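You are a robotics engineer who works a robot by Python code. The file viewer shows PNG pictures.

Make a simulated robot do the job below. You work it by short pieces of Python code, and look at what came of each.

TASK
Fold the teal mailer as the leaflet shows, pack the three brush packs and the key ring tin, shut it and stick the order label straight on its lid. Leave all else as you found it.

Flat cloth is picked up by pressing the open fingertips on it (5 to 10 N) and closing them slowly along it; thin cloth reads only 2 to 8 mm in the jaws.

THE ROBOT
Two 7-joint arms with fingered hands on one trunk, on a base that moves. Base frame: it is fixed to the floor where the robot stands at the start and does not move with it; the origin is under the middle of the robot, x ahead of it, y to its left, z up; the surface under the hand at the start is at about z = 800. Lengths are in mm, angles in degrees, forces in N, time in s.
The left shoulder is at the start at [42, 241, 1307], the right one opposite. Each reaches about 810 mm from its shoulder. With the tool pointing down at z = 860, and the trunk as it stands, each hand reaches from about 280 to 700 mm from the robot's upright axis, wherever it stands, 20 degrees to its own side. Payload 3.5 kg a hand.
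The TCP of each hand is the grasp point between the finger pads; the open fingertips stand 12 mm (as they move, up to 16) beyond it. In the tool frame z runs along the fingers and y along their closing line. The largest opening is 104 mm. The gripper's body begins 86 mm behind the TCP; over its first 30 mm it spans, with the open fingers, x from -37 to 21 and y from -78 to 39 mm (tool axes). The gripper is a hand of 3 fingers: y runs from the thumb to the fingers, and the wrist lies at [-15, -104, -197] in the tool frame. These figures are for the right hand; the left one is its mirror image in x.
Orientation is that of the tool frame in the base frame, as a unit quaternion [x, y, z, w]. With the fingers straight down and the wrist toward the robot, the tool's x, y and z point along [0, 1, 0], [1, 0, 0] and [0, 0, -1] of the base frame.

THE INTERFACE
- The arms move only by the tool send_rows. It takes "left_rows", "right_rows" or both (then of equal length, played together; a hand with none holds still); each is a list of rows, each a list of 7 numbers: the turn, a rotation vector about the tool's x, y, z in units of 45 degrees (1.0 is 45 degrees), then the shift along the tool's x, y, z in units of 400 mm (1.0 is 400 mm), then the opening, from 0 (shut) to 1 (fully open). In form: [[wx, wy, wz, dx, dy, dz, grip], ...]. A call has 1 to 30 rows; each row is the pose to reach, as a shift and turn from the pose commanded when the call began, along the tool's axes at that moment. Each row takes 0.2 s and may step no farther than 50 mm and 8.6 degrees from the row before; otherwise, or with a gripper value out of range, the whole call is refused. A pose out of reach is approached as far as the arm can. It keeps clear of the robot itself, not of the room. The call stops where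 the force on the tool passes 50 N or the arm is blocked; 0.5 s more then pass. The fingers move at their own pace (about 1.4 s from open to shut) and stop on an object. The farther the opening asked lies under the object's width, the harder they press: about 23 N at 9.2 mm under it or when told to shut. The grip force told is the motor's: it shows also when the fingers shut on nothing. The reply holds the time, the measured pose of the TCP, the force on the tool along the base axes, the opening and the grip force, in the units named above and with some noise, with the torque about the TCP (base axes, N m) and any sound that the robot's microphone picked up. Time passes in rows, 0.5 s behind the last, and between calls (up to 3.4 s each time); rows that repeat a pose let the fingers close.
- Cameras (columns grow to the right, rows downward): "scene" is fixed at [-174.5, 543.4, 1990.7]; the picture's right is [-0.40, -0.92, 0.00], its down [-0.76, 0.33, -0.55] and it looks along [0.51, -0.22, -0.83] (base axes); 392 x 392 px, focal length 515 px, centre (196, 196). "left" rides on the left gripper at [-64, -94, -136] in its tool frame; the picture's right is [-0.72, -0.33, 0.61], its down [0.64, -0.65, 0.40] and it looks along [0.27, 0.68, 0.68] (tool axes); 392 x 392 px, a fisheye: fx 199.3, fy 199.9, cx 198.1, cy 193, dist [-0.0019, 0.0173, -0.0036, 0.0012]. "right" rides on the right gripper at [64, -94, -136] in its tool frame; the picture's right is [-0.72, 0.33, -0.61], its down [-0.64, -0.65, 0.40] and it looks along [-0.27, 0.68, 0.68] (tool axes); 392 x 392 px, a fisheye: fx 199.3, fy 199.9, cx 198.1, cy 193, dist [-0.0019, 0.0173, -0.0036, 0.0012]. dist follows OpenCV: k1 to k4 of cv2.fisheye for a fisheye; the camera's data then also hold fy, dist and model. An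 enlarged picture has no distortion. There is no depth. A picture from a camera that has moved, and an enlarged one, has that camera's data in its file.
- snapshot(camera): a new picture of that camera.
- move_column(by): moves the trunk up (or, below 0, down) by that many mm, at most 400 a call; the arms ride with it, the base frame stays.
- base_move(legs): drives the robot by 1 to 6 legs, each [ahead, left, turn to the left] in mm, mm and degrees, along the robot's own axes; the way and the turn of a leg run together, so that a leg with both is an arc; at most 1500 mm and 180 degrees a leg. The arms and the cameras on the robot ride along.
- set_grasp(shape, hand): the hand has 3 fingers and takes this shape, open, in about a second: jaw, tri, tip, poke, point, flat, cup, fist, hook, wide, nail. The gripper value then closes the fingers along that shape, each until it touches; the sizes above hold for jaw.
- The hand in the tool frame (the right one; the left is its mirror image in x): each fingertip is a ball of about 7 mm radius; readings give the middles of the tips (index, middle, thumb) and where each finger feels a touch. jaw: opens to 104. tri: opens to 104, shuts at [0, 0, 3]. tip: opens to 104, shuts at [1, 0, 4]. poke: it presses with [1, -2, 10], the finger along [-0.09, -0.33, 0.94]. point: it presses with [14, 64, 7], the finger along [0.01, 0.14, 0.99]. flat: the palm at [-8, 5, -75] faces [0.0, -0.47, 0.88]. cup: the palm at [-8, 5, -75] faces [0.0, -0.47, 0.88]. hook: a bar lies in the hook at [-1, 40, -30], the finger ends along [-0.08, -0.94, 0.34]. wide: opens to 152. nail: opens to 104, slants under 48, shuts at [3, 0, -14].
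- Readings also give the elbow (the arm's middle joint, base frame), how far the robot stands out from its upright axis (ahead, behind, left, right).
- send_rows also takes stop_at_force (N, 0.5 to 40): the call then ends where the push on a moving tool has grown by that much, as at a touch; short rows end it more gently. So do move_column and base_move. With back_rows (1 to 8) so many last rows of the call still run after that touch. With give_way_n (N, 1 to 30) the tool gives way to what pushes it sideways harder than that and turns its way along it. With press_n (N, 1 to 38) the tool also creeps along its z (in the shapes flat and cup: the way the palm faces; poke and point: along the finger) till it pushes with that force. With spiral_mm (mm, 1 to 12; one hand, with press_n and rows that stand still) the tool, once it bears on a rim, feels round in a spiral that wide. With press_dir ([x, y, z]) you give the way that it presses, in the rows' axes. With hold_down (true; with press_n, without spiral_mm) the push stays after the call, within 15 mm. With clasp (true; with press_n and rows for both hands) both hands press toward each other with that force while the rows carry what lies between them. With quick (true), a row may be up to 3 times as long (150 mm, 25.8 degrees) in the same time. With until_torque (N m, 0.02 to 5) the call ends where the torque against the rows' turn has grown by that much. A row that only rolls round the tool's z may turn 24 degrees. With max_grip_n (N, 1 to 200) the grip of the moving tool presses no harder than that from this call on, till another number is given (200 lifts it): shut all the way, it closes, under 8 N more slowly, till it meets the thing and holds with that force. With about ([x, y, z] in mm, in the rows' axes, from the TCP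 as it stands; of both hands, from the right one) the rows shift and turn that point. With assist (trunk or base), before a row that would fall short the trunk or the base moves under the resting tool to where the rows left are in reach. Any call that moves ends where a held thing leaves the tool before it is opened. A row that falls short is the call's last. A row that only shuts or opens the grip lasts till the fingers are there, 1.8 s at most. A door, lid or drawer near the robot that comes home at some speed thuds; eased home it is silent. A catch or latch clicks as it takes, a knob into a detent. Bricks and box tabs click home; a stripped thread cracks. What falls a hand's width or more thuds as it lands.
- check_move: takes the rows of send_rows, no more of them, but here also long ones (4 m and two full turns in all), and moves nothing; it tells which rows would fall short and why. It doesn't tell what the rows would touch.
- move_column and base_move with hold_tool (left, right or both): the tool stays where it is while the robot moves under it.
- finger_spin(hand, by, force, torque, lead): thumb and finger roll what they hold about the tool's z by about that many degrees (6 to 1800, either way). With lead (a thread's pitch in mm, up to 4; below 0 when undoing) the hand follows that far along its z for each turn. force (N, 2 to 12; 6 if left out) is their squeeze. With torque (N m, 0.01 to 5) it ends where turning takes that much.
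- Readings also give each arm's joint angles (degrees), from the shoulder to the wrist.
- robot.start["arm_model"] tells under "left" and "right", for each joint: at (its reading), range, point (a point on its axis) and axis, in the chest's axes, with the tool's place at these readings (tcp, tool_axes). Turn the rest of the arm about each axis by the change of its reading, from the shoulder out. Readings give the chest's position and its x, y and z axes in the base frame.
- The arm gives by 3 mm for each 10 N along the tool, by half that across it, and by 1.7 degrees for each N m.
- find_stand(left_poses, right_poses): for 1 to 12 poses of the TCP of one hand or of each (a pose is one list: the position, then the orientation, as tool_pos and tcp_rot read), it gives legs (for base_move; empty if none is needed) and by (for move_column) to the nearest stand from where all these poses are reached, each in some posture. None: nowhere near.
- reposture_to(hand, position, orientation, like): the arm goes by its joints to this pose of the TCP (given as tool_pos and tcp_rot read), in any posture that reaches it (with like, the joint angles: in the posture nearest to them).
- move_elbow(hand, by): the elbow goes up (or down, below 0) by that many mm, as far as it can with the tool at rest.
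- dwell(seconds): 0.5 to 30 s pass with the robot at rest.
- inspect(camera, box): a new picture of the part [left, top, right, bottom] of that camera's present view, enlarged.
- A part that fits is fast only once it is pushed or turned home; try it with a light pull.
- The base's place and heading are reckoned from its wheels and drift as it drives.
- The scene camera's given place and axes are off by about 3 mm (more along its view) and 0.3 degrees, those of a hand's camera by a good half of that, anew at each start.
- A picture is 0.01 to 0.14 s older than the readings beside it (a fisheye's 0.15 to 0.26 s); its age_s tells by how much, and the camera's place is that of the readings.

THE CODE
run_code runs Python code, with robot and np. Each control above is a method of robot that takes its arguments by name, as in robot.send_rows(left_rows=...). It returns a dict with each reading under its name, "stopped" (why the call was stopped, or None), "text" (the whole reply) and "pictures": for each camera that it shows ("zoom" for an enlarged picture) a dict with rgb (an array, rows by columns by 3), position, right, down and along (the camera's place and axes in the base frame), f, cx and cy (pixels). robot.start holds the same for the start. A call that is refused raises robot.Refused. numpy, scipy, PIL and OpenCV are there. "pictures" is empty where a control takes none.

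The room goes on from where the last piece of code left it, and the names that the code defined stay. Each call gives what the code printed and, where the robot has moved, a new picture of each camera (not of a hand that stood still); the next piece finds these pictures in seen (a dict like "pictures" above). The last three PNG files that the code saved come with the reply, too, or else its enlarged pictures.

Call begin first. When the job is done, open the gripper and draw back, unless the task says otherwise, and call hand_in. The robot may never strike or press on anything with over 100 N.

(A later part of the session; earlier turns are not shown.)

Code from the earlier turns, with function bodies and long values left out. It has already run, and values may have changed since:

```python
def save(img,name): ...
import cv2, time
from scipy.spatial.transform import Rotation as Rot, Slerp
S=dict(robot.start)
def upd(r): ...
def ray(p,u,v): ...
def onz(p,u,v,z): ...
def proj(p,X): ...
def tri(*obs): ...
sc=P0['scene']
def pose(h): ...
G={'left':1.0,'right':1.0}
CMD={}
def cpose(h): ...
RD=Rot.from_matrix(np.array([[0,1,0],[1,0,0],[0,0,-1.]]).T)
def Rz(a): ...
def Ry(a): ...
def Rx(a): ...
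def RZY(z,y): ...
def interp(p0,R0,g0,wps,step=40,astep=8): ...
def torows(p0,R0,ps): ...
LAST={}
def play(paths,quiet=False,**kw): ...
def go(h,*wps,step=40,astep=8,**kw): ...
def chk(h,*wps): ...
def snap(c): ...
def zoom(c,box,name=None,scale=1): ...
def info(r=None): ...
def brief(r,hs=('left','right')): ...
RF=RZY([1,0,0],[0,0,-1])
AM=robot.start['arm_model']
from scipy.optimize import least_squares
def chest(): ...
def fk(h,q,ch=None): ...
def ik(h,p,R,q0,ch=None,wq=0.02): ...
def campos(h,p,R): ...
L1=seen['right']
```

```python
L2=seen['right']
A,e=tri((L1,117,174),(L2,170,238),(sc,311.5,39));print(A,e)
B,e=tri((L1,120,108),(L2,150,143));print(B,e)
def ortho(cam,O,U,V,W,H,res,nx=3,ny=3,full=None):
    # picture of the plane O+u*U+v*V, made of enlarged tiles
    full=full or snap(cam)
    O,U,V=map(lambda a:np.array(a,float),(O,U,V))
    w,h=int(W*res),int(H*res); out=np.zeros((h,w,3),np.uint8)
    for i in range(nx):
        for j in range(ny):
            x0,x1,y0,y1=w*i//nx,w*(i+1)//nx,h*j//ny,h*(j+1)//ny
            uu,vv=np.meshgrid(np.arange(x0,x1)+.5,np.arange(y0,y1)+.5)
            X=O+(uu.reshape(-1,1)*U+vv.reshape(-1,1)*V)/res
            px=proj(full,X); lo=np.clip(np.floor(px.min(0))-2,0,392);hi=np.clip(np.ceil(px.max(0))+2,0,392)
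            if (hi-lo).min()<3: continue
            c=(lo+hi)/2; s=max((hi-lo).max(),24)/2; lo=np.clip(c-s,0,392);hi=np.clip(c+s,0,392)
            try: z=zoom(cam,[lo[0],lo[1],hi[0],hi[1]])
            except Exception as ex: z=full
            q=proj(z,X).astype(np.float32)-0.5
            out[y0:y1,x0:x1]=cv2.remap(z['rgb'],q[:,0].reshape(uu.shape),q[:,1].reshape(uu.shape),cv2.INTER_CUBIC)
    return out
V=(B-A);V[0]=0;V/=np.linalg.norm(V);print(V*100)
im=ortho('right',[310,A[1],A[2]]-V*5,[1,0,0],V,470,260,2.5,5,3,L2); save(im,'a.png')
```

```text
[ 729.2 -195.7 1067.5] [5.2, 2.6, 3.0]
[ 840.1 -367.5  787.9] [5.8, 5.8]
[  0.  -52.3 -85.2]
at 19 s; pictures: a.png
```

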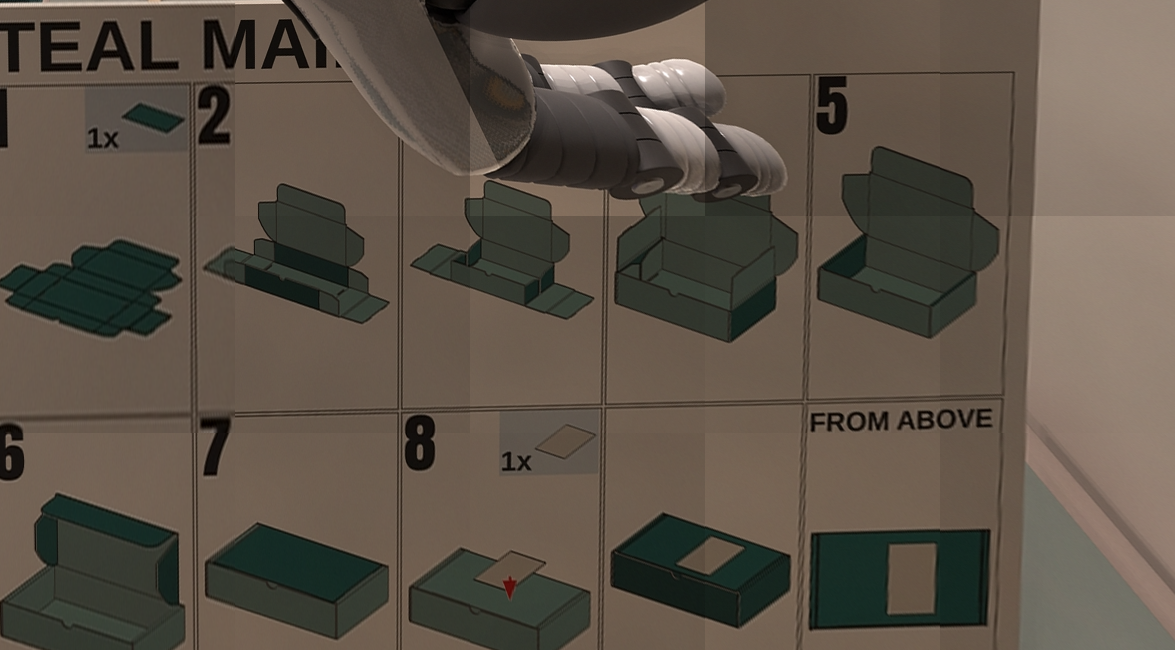

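```python
O=np.array([280,A[1],A[2]])
im=ortho('right',O+V*25,[1,0,0],V,280,150,4.5,4,2,L2); save(np.clip(im*1.6,0,255).astype(np.uint8),'a.png')
im=ortho('right',O+V*160,[1,0,0],V,280,150,4.5,4,2,L2); save(np.clip(im*1.6,0,255).astype(np.uint8),'b.png')
im=ortho('right',O+V*25+[260,0,0],[1,0,0],V,200,280,4.5,3,4,L2); save(np.clip(im*1.6,0,255).astype(np.uint8),'c.png')
```

```text
at 19 s; pictures: a.png, b.png, c.png
```

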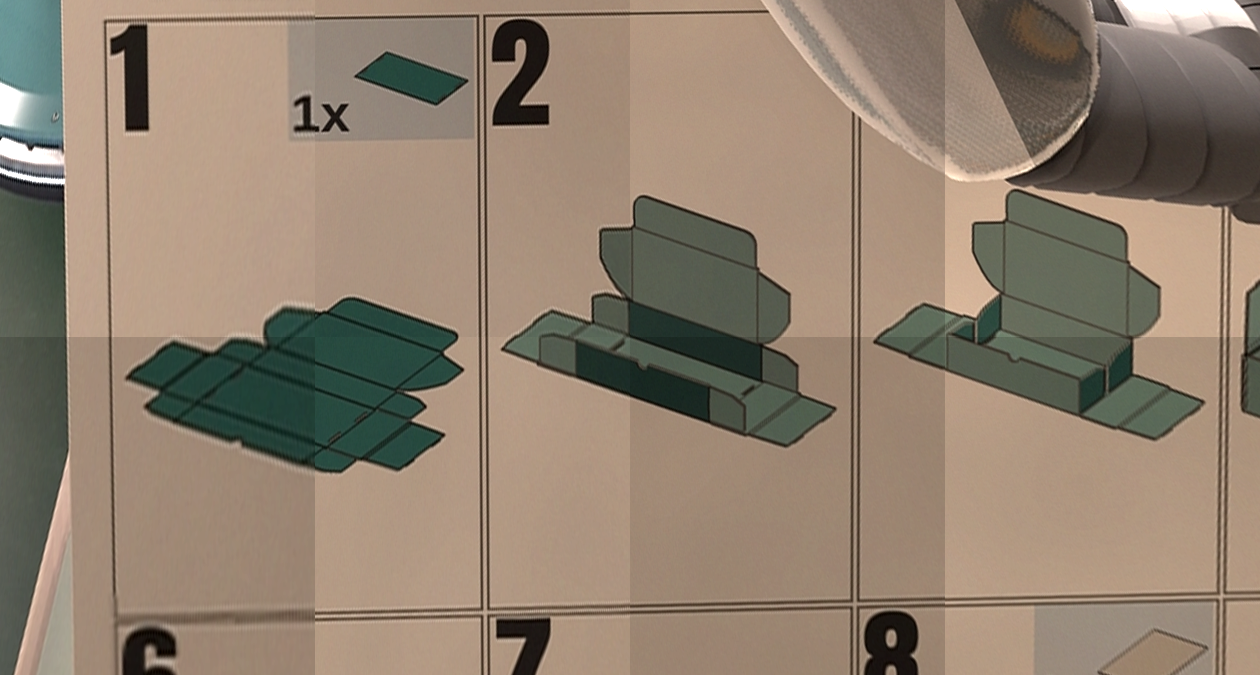

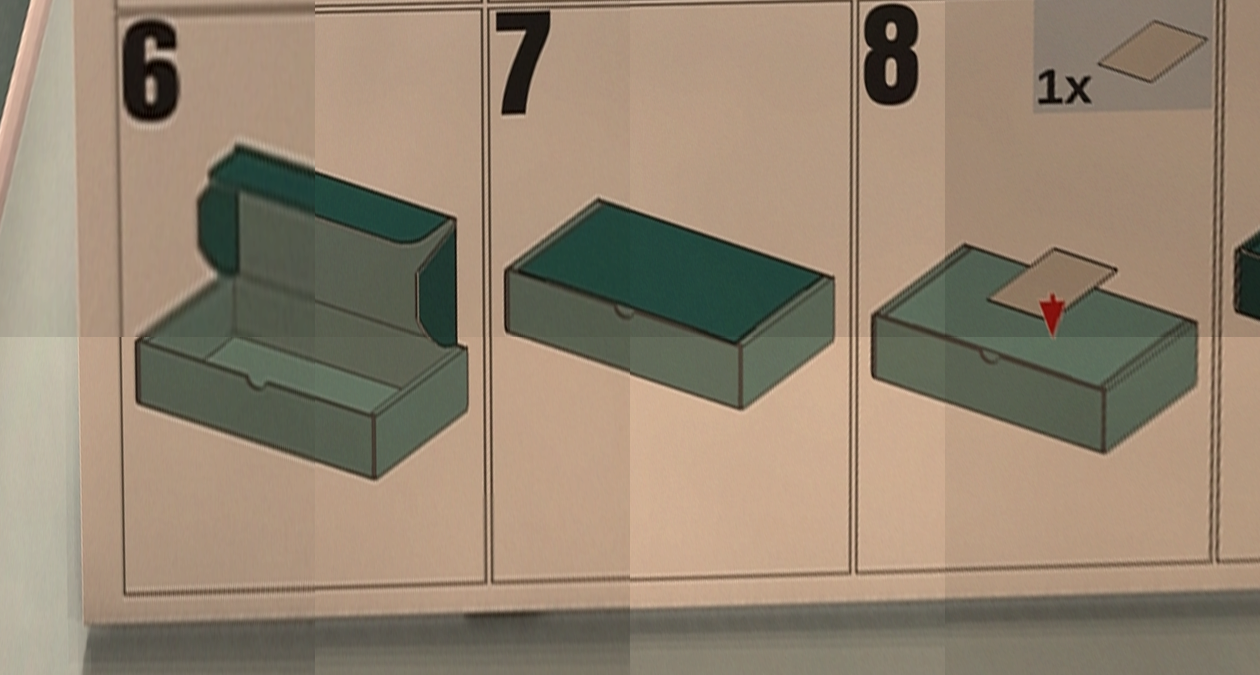

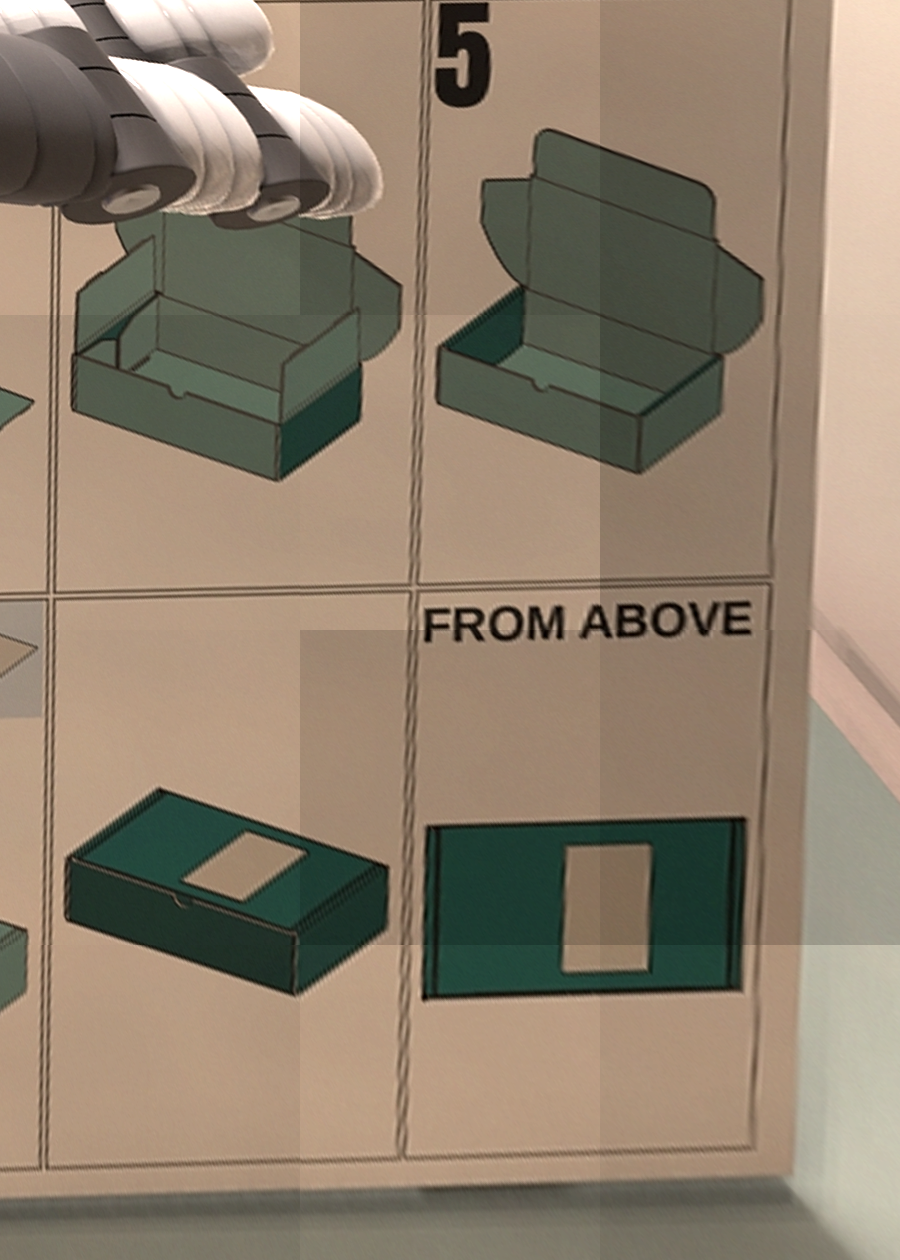

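```python
r=go('right',([540,-100,1190],RF),([540,50,1190],RF),step=30)
RT=RZY([0.6,0,-0.8],[0,0,-1])
print(RT.as_matrix())
chk('right',([520,120,1100],RZY([1,0,-1],[0,0,-1])))
im=ortho('scene',[860,740,800],[0,-1,0],[-1,0,0],640,640,1.6,4,4); save(im,'a.png')
```

```text
t=22.0 stop=None
 right: p=[540.0, 48.8, 1191.3] z=[1.0, -0.0, 0.0] y=[0.0, 0.0, -1.0] F=[0.2, -0.3, -0.4] w=103.6 gf=0.0 elb=[205.7, 102.2, 1053.6]
[[-0.  -0.8  0.6]
 [-1.  -0.  -0. ]
 [ 0.  -0.6 -0.8]]
right hand would fall short: row 1 (row 1: the arm would meet the robot's body; short by 79.0 mm and 30.0 degrees; another posture of the arm reaches the last pose; with assist the robot looks for a place from which the rows are in reach)
right fingertips at the last pose, as now bent (base frame): [[482.0, 114.0, 1057.0], [482.0, 131.0, 1056.0], [563.0, 120.0, 1141.0]]
at 22 s; pictures: scene, right, a.png
```

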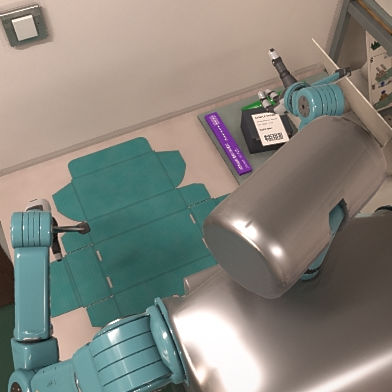

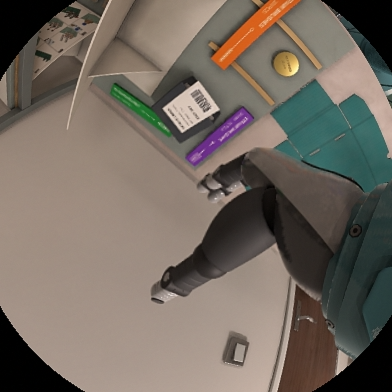

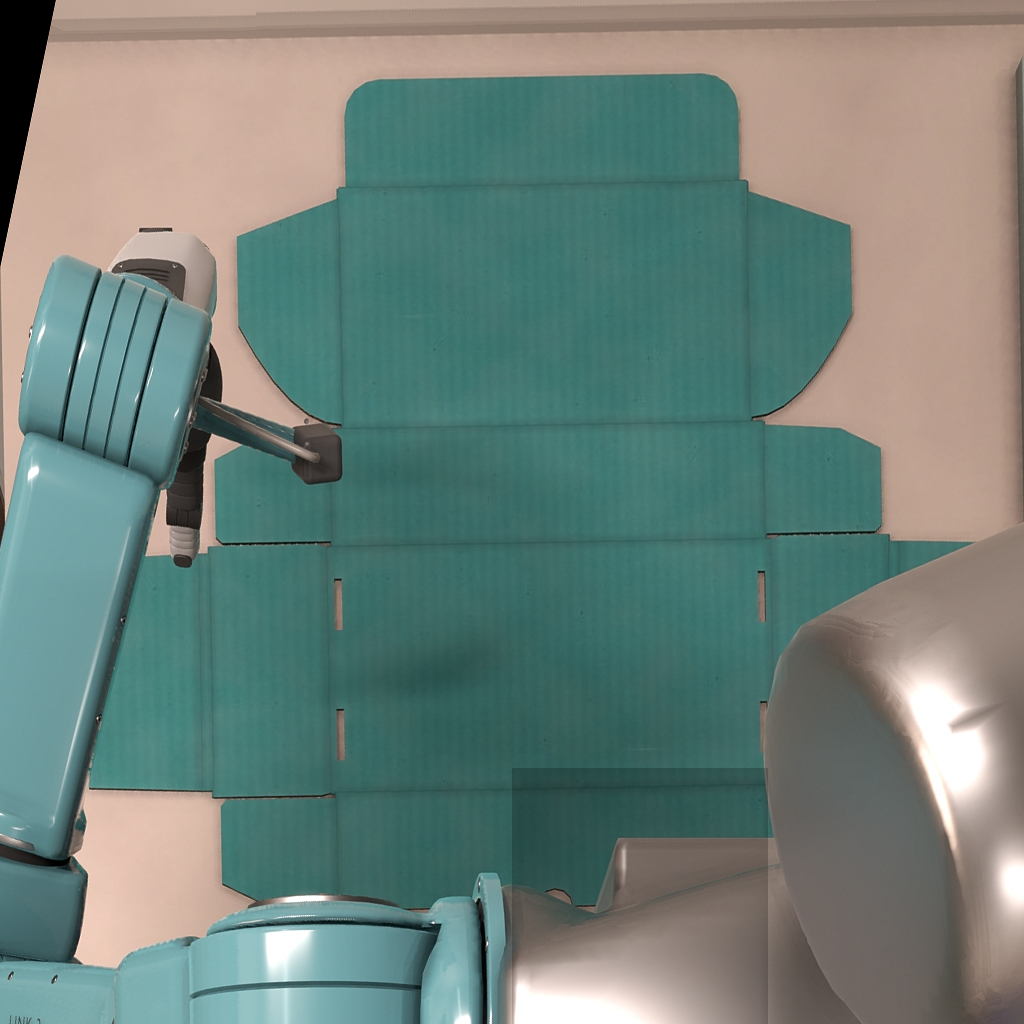

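```python
def repo(h,p,R,like=None):
    kw=dict(hand=h,position=[float(a) for a in p],orientation=[float(a) for a in R.as_quat()])
    if like is not None: kw['like']=[float(a) for a in like]
    r=upd(robot.reposture_to(**kw)); LAST['r']=r; CMD[h]=None; brief(r,(h,)); print('   ',r[h+'_joint angles']); return r
def shape(h,s):
    r=upd(robot.set_grasp(shape=s,hand=h)); LAST['r']=r; G[h]=1.0; print(h,s,r[h+'_fingertips'],r[h+'_gripper_width']); return r
QR0=[30.9, 11.2, -53.3, 118.1, -1.1, -103.5, 53.8];QL0=[15.8, 32.9, -3.8, 119.6, 27.7, -89.2, 18.5]
repo('right',[440,130,1030],RD,[15.8, 32.9, -3.8, 119.6, 27.7, -89.2, 18.5])
go('left',([400,520,860],RD))
```

```text
t=25.0 stop=None
 right: p=[439.8, 130.9, 1030.1] z=[0.0, -0.0, -1.0] y=[1.0, 0.0, 0.0] F=[0.3, -0.3, -0.4] w=103.6 gf=0.0 elb=[177.9, -40.7, 1052.4]
    [27.8, 21.7, -28.0, 127.3, 12.8, -104.8, 35.9]
t=26.4 stop=None
 left: p=[400.2, 520.0, 859.8] z=[0.0, 0.0, -1.0] y=[1.0, -0.0, 0.0] F=[0.6, 0.4, -0.2] w=103.8 gf=0.2 elb=[40.7, 639.9, 1018.8]
at 26 s; pictures: scene, right, left
```

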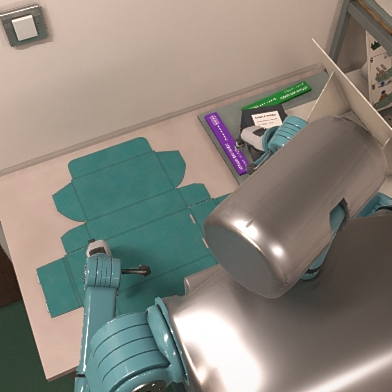

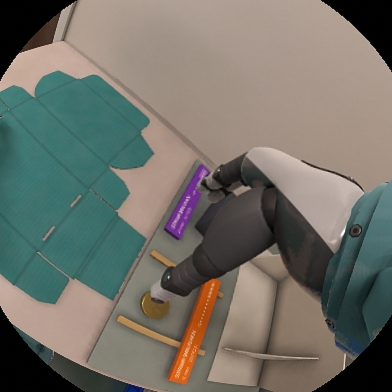

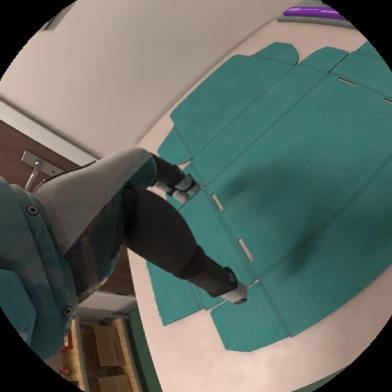

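```python
VW={}
def view(cam,target,span,name=None,px=800,n=2,full=None,gain=1.0,up=(0,0,1)):
    full=full or snap(cam); c=np.array(full['position']); t=np.array(target,float)
    a=t-c; d=np.linalg.norm(a); a/=d
    rt=np.cross(a,up)
    if np.linalg.norm(rt)<0.2: rt=np.cross(a,[1,0,0])
    rt/=np.linalg.norm(rt); dn=np.cross(a,rt)
    im=ortho(cam,t-rt*span/2-dn*span/2,rt,dn,span,span,px/span,n,n,full)
    if gain!=1: im=np.clip(im*gain,0,255).astype(np.uint8)
    v=dict(position=c,right=rt,down=dn,along=a,f=d*px/span,cx=px/2,cy=px/2,rgb=im)
    if name: save(im,name+'.png'); VW[name]=v
    return v
view('left',[300,540,800],90,'a'); view('left',[370,640,800],110,'b'); view('right',[400,130,800],130,'c')
```

```text
at 26 s; pictures: a.png, b.png, c.png
```

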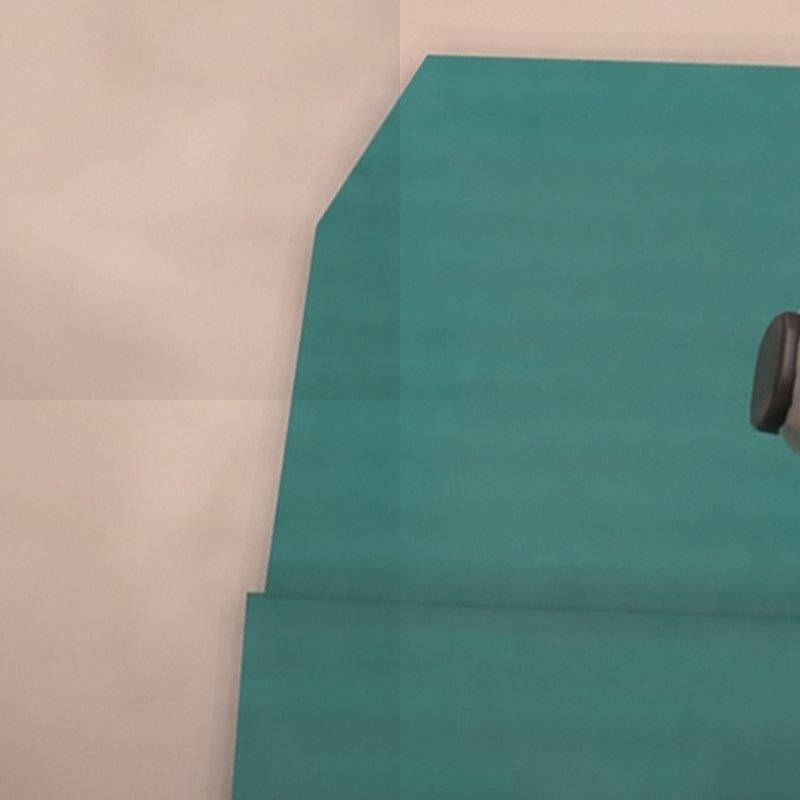

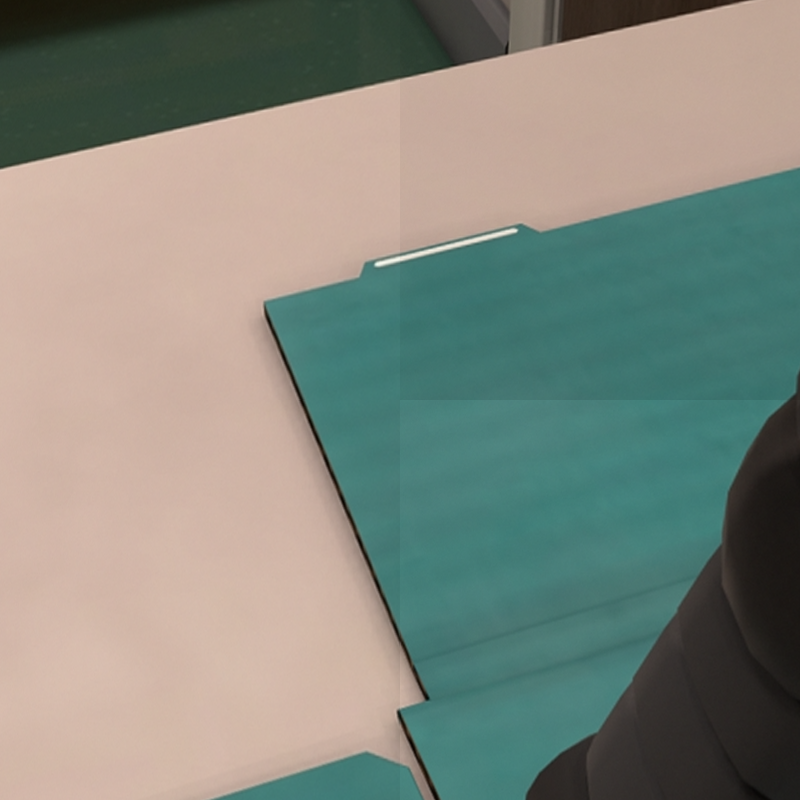

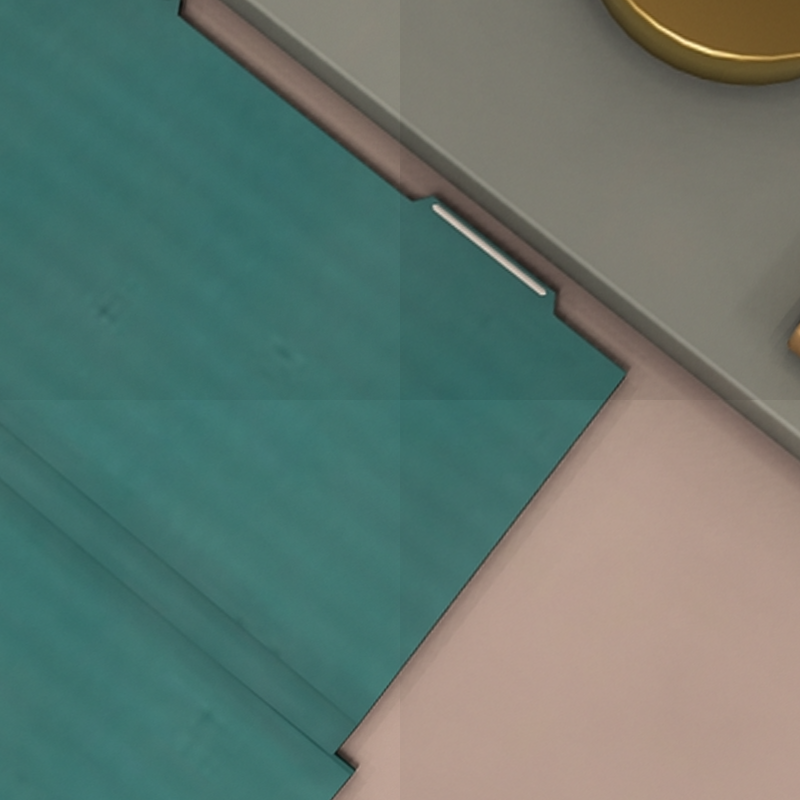

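```python
go('left',([450,500,960],RD),quiet=True)
shape('left','nail')
R=Rz(60)*RD*Rx(0)
chk('right',([440,270,880],R))
go('right',([440,230,1000],Rz(30)*RD),([440,270,880],R))
for g in (0.6,0.45,0.3,0.15,0.0):
    r=go('left',(None,None,g),quiet=True); print(g,r['left_gripper_width'],r['left_fingertips'])
    if g==0.45: view('right',[450,500,1000],180,'a')
    if g==0.3: view('right',[450,500,985],90,'b')
    if g==0.0: view('right',[450,500,985],90,'c')
```

```text
left nail [[-1.1, 58.1, 2.4], [9.3, -3.0, -45.1], [0.0, -59.0, 2.3]] 98.7
every row is in reach
right fingertips at the last pose, as now bent (base frame): [[464.0, 323.0, 877.0], [479.0, 315.0, 876.0], [410.0, 218.0, 878.0]]
t=30.6 stop=None
 right: p=[439.7, 269.3, 880.9] z=[-0.0, 0.0, -1.0] y=[0.5, 0.86, 0.0] F=[0.3, 0.1, 0.9] w=103.6 gf=0.1 elb=[195.6, -17.6, 1054.1]
0.6 64.2 [[-0.2, 36.0, -1.6], [8.9, -4.3, -48.3], [-0.8, -37.6, -1.8]]
0.45 42.1 [[-1.3, 27.2, -14.6], [9.1, -4.2, -49.6], [-1.1, -27.9, -15.3]]
0.3 31.3 [[-1.9, 22.0, -13.9], [9.2, -3.6, -47.2], [-2.8, -23.6, -15.5]]
0.15 14.4 [[-3.5, 12.5, -15.2], [9.2, -4.4, -48.9], [-3.1, -14.0, -15.2]]
0.0 0.2 [[-4.4, 5.1, -12.9], [9.4, -3.7, -47.1], [-3.2, -7.1, -13.5]]
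at 37 s; pictures: scene, right, left, a.png, b.png, c.png
```

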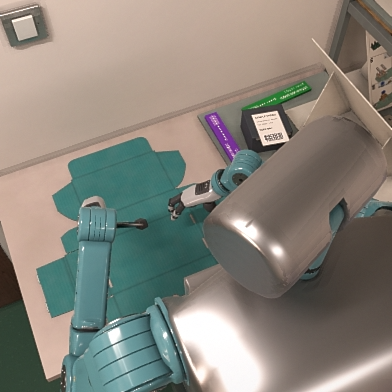

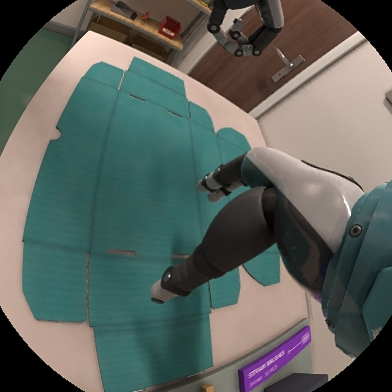

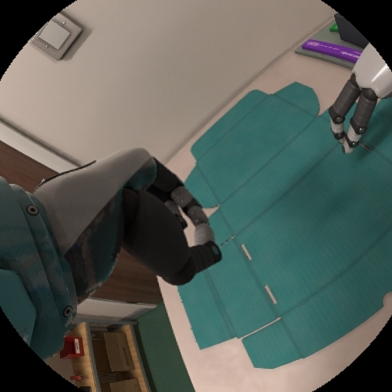

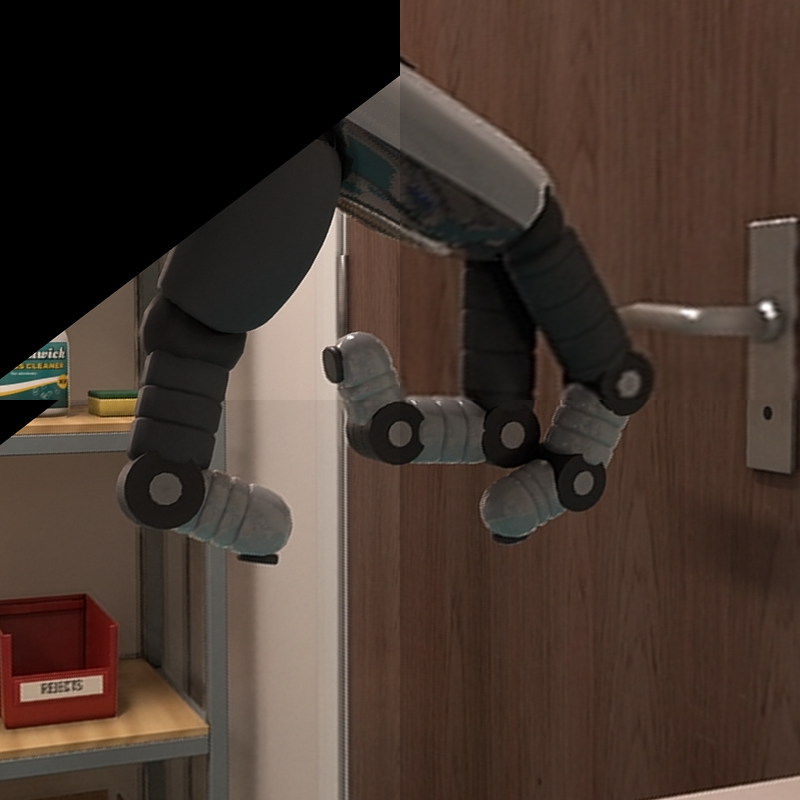

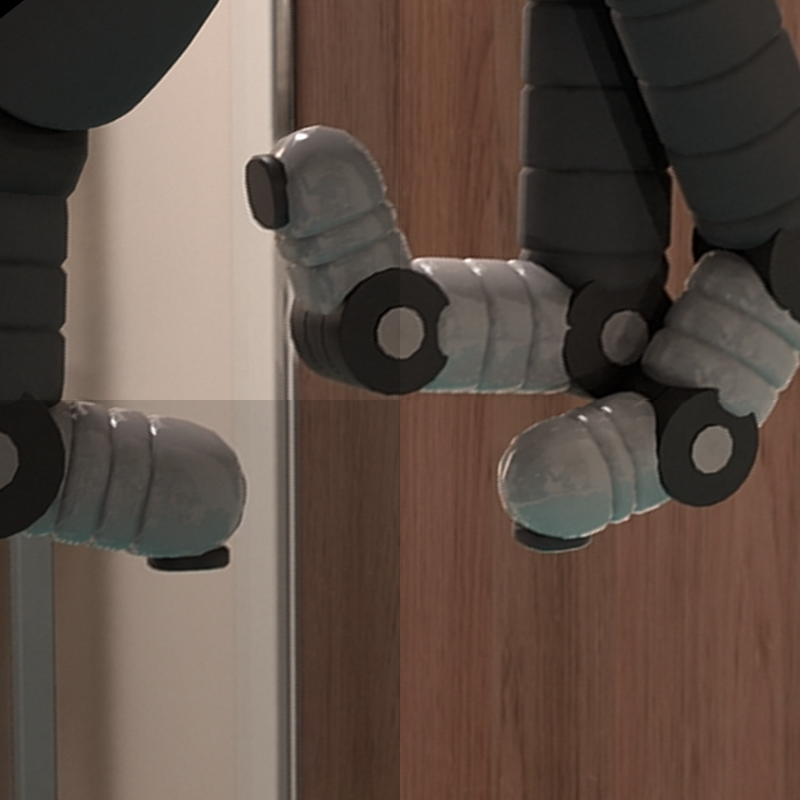

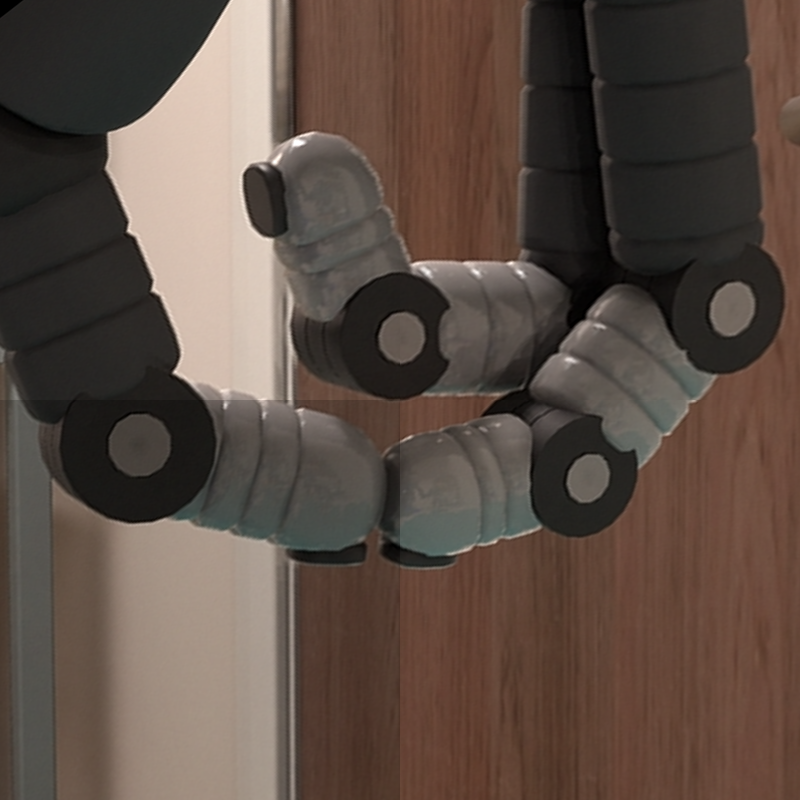

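```python
def top(cam,x0,x1,y0,y1,z=802,res=2,name='a',n=3,grid=50,full=None,gain=1.0):
    im=ortho(cam,[x1,y1,z],[0,-1,0],[-1,0,0],y1-y0,x1-x0,res,n,n,full)
    if gain!=1: im=np.clip(im*gain,0,255).astype(np.uint8)
    raw=im.copy()
    if grid:
        for x in range(int(np.ceil(x0/grid))*grid,int(x1)+1,grid):
            v=int((x1-x)*res); cv2.putText(im,str(x),(2,v-2),0,0.45,(255,255,0),1)
            for y in range(int(np.ceil(y0/grid))*grid,int(y1)+1,grid):
                u=int((y1-y)*res); cv2.drawMarker(im,(u,v),(255,255,0),cv2.MARKER_CROSS,7,1)
        for y in range(int(np.ceil(y0/grid))*grid,int(y1)+1,grid):
            cv2.putText(im,str(y),(int((y1-y)*res)+2,12),0,0.45,(255,255,0),1)
    if name: save(im,name+'.png')
    return raw
top('right',220,620,200,740,res=2.2,name='a',n=4)
top('left',220,860,80,600,res=1.8,name='b',n=4);
```

```text
at 37 s; pictures: a.png, b.png
```

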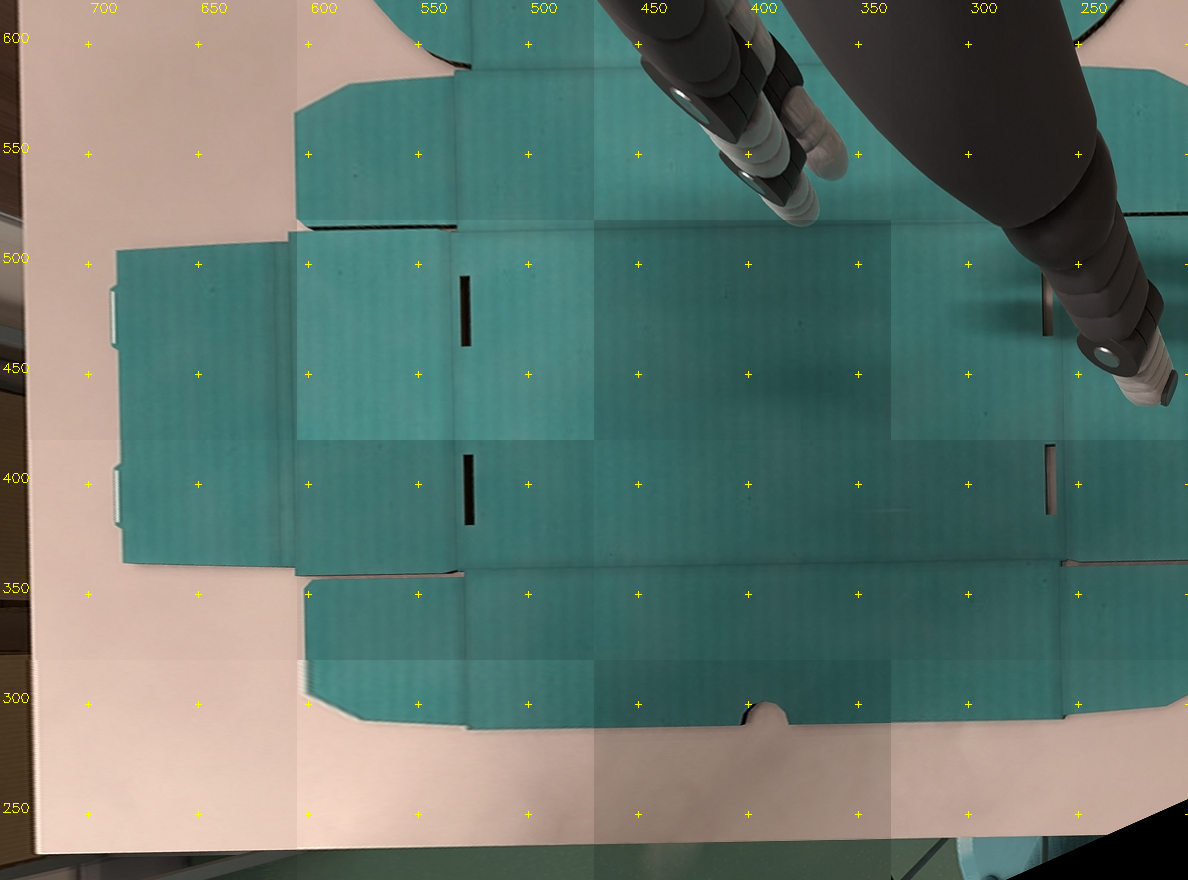

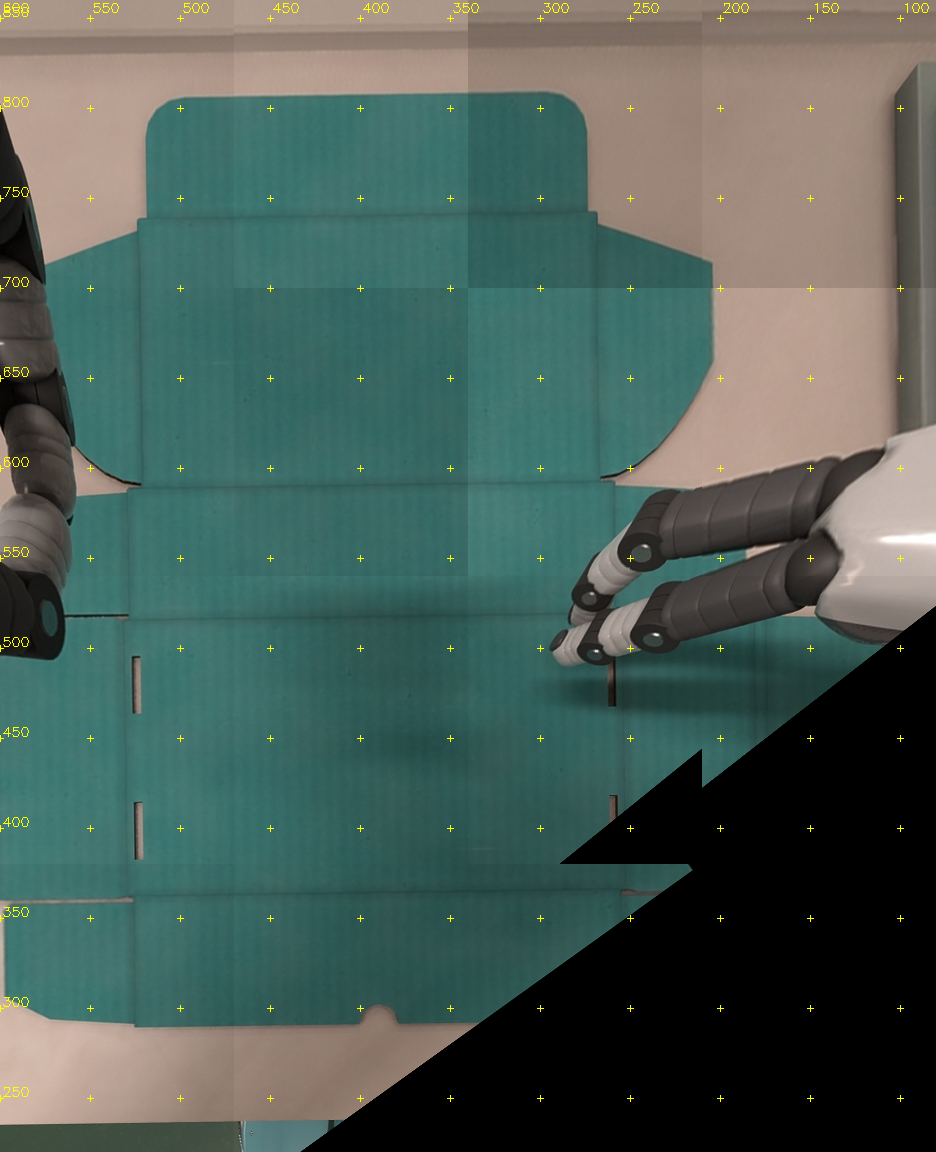

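```python
BC=np.array([440.7,393.5]);BA=0.95;ZT=800.
def B(u,v,z=0):
    a=np.radians(BA); return np.array([BC[0]+u*np.cos(a)-v*np.sin(a),BC[1]+u*np.sin(a)+v*np.cos(a),ZT+z])
def BR(yaw=0): return Rz(BA+yaw)*RD
def tips(h):
    p,R=pose(h); return p+R.apply(np.array(S[h+'_fingertips']))
def touch(h,d,f=3,**kw):
    p,R=cpose(h); return go(h,(p+np.array(d,float),),step=5,stop_at_force=f,**kw)
def hold(h,f=8,n=4,**kw):
    r=upd(robot.send_rows(**{h+'_rows':[[0,0,0,0,0,0,G[h]]]*n},press_n=f,hold_down=True,**kw)); LAST['r']=r; CMD[h]=None; brief(r,(h,)); return r
go('left',([400,520,960],RD,0.45),quiet=True)
chk('right',(B(5,-60,60),BR(80)),(B(5,-60,12),BR(80)))
go('right',(B(5,-60,60),BR(80)),(B(5,-60,24),BR(80)))
touch('right',[0,0,-20],3); print(tips('right')); info()
```

```text
every row is in reach
right fingertips at the last pose, as now bent (base frame): [[449.0, 391.0, 809.0], [466.0, 389.0, 808.0], [437.0, 275.0, 810.0]]
t=39.4 stop=None
 right: p=[445.4, 334.5, 823.2] z=[-0.01, 0.0, -1.0] y=[0.16, 0.99, -0.0] F=[0.2, -0.5, 0.6] w=103.6 gf=0.1 elb=[232.1, 52.8, 1067.7]
t=40.7 stop=stopped in row 4 (right hand): the force on the tool changed by as much as was asked; the commanded pose now lies on the row's line, as far along as the tool got
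 right: p=[445.2, 333.1, 814.8] z=[-0.0, 0.0, -1.0] y=[0.16, 0.99, 0.0] F=[0.8, -0.9, 0.3] w=103.6 gf=0.1 elb=[230.2, 60.1, 1068.1]
[[448.6 391.4 811.5]
 [465.  389.3 811.2]
 [435.9 275.1 812.9]]
    left_joint angles: [5.0, 22.5, -13.6, 131.0, 9.5, -90.7, 24.5]
    left_elbow: [73.8, 646.1, 1024.2]
    right_joint angles: [39.0, 4.2, -52.4, 61.9, 57.3, -56.4, -48.7]
    right_elbow: [230.2, 60.1, 1068.1]
    right joints allow a turn about the tool's z of: [60.0, -30.0]
    trunk travel left (down, up): [-399.0, 355.0]
    robot x, y, heading: [-4.6, 295.7, -0.1]
    stands out: [500.0, 240.0, 415.0, 317.0]
    chest position: [21.7, 297.1, 1304.6]
at 41 s; pictures: scene, right, left
```

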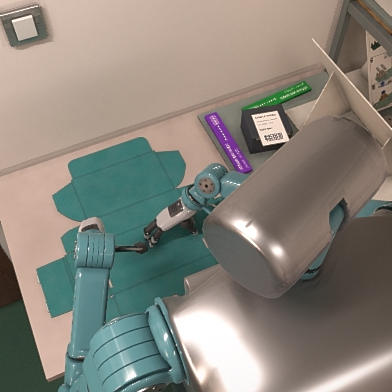

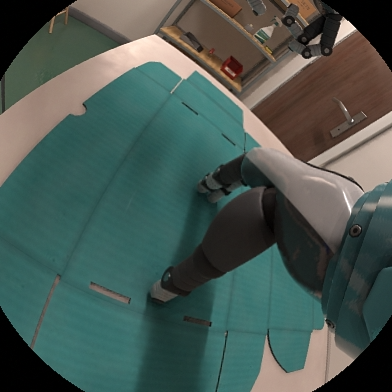

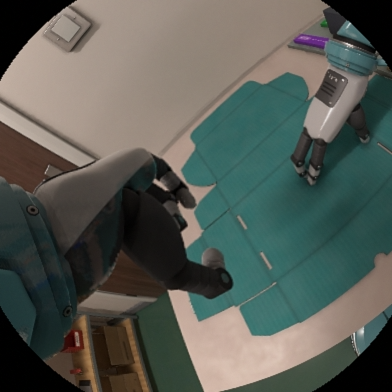

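```python
hold('right',8,n=8); print(tips('right'))
RL=BR(0)*Rx(-3)
print(RL.as_matrix()*100, RL.apply([-1.1,-27.9,-15.3]),RL.apply([-1.3,27.2,-14.6]))
```

```text
t=42.5 stop=None
 right: p=[444.5, 334.6, 813.0] z=[0.0, 0.02, -1.0] y=[0.16, 0.99, 0.02] F=[-2.3, -1.2, 7.2] w=104.1 gf=0.0 elb=[226.2, 58.7, 1065.5]
[[447.8 393.  810.5]
 [464.2 390.9 810.2]
 [435.3 276.7 810.3]]
[[ -1.7  99.8   5.2]
 [100.    1.7   0.1]
 [  0.    5.2 -99.9]] [-28.6  -1.6  13.8] [26.4 -0.9 16. ]
at 43 s; pictures: scene
```

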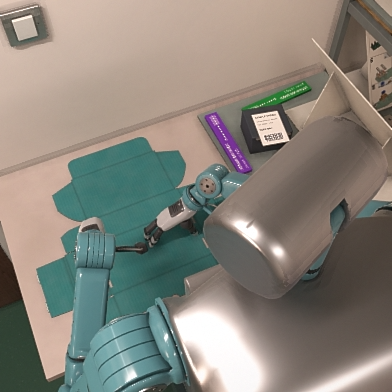

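```python
RL=BR(0)*Rx(-4)
chk('left',(B(-135,80,50),RL),(B(-135,80,-4),RL))
go('left',(B(-135,80,50),RL),(B(-135,80,8),RL))
touch('left',[0,0,-16],3); print(tips('left')); 
view('right',B(-150,80,5),70,'a'); view('left',B(-150,80,5),70,'b');
```

```text
every row is in reach
left fingertips at the last pose, as now bent (base frame): [[334.0, 470.0, 812.0], [298.0, 480.0, 843.0], [273.0, 470.0, 809.0]]
t=44.1 stop=None
 left: p=[304.6, 469.7, 807.9] z=[0.07, 0.01, -1.0] y=[1.0, 0.02, 0.07] F=[0.4, -0.2, 0.1] w=46.7 gf=0.0 elb=[-60.3, 615.2, 1027.7]
t=45.6 stop=stopped in row 4 (left hand): the force on the tool changed by as much as was asked; the commanded pose now lies on the row's line, as far along as the tool got
 left: p=[304.7, 470.0, 796.6] z=[0.07, 0.0, -1.0] y=[1.0, 0.02, 0.07] F=[-0.1, 0.6, 1.1] w=46.6 gf=0.0 elb=[-55.7, 609.5, 1027.1]
[[334.  469.4 811.7]
 [297.7 479.1 843.4]
 [272.9 468.4 809.9]]
at 46 s; pictures: scene, left, a.png, b.png
```

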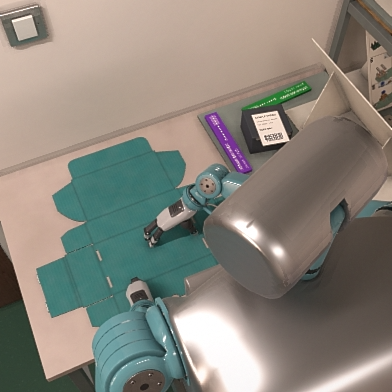

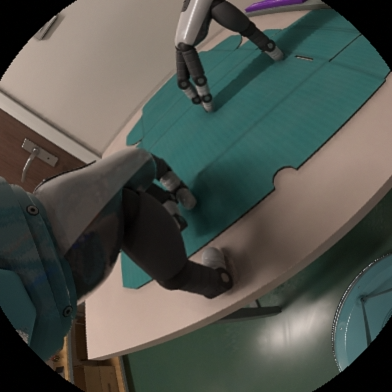

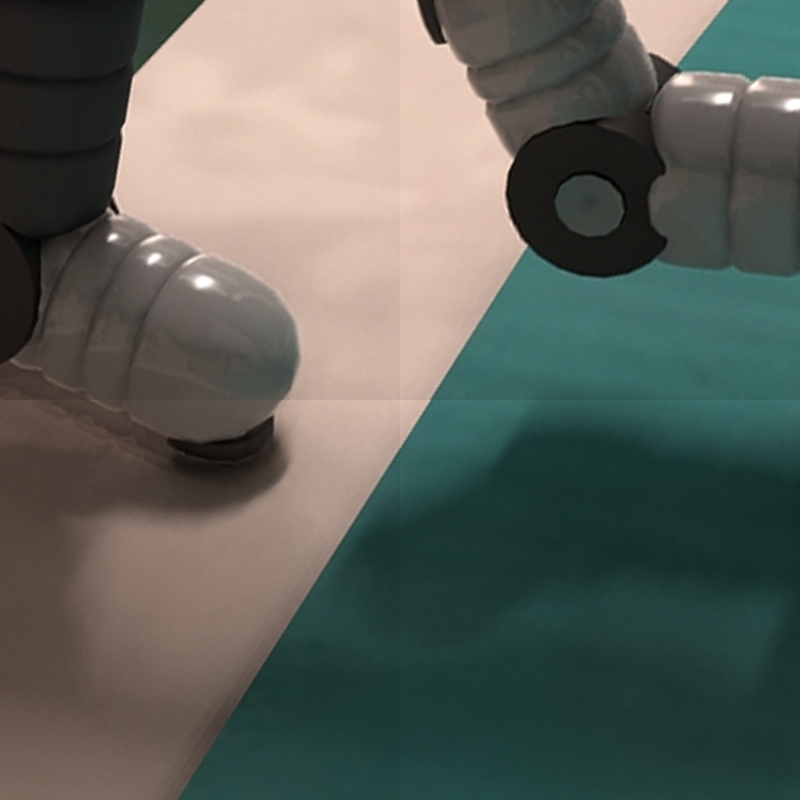

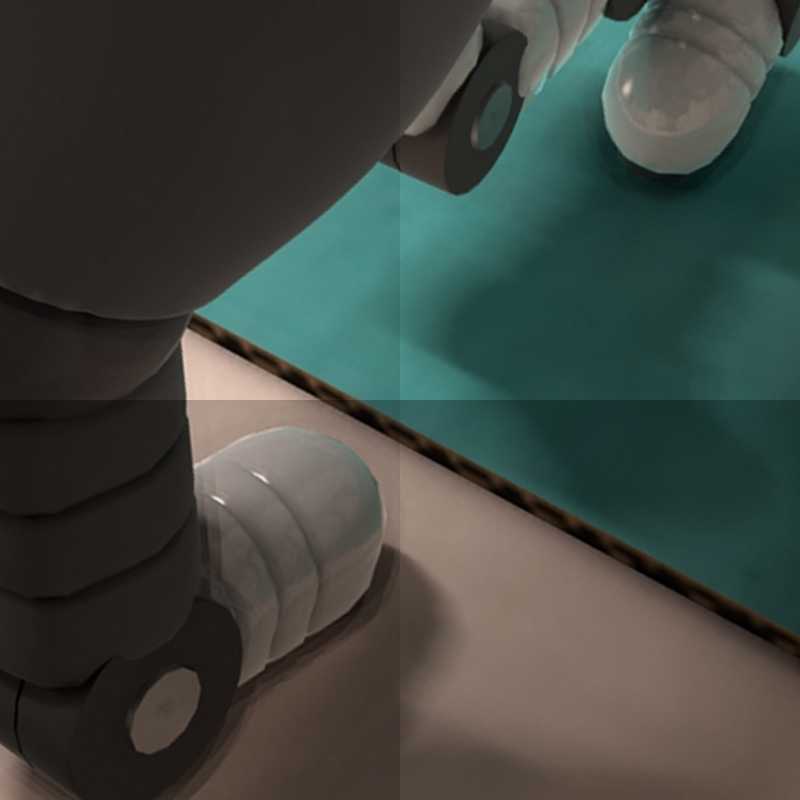

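```python
def slide(h,d,f=2.5,step=1.5,pre=2,**kw):
    p,R=cpose(h); ps=[(p,R,G[h])]*pre+interp(p,R,G[h],[(p+np.array(d,float),)],step)
    return play({h:ps},press_n=f,press_dir=[float(a) for a in R.inv().apply([0,0,-1])],**kw)
r=slide('left',[11,0,0]); print(tips('left')); print({k:v for k,v in r.items() if 'touch' in k})
view('right',B(-150,80,5),50,'a',px=600); 
r=slide('left',[4,0,0],pre=1); print(tips('left')); print({k:v for k,v in r.items() if 'touch' in k})
view('right',B(-150,80,5),50,'b',px=600); view('left',B(-150,80,5),50,'c',px=600);
```

```text
t=48.1 stop=None
 left: p=[315.0, 469.8, 796.4] z=[0.07, 0.0, -1.0] y=[1.0, 0.02, 0.07] F=[-0.2, 0.3, 2.0] w=47.2 gf=0.1 elb=[-48.3, 611.9, 1021.7]
[[344.3 469.3 811.5]
 [308.  479.  843.2]
 [282.2 469.2 808.5]]
{'left_touch': [None, None, [3.3, -27.0, -5.6]], 'right_touch': [None, [-10.5, 61.9, 11.4], None]}
t=49.4 stop=None
 left: p=[318.9, 471.3, 795.6] z=[0.07, 0.0, -1.0] y=[1.0, 0.02, 0.07] F=[-2.5, -0.1, 3.7] w=45.1 gf=0.1 elb=[-46.1, 609.6, 1024.5]
[[348.2 470.7 810.7]
 [311.9 480.6 842.4]
 [287.1 470.1 807.1]]
{'left_touch': [None, None, [0.4, -26.2, -7.5]], 'right_touch': [None, [-9.7, 63.0, 11.4], None]}
at 49 s; pictures: scene, left, a.png, b.png, c.png
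```

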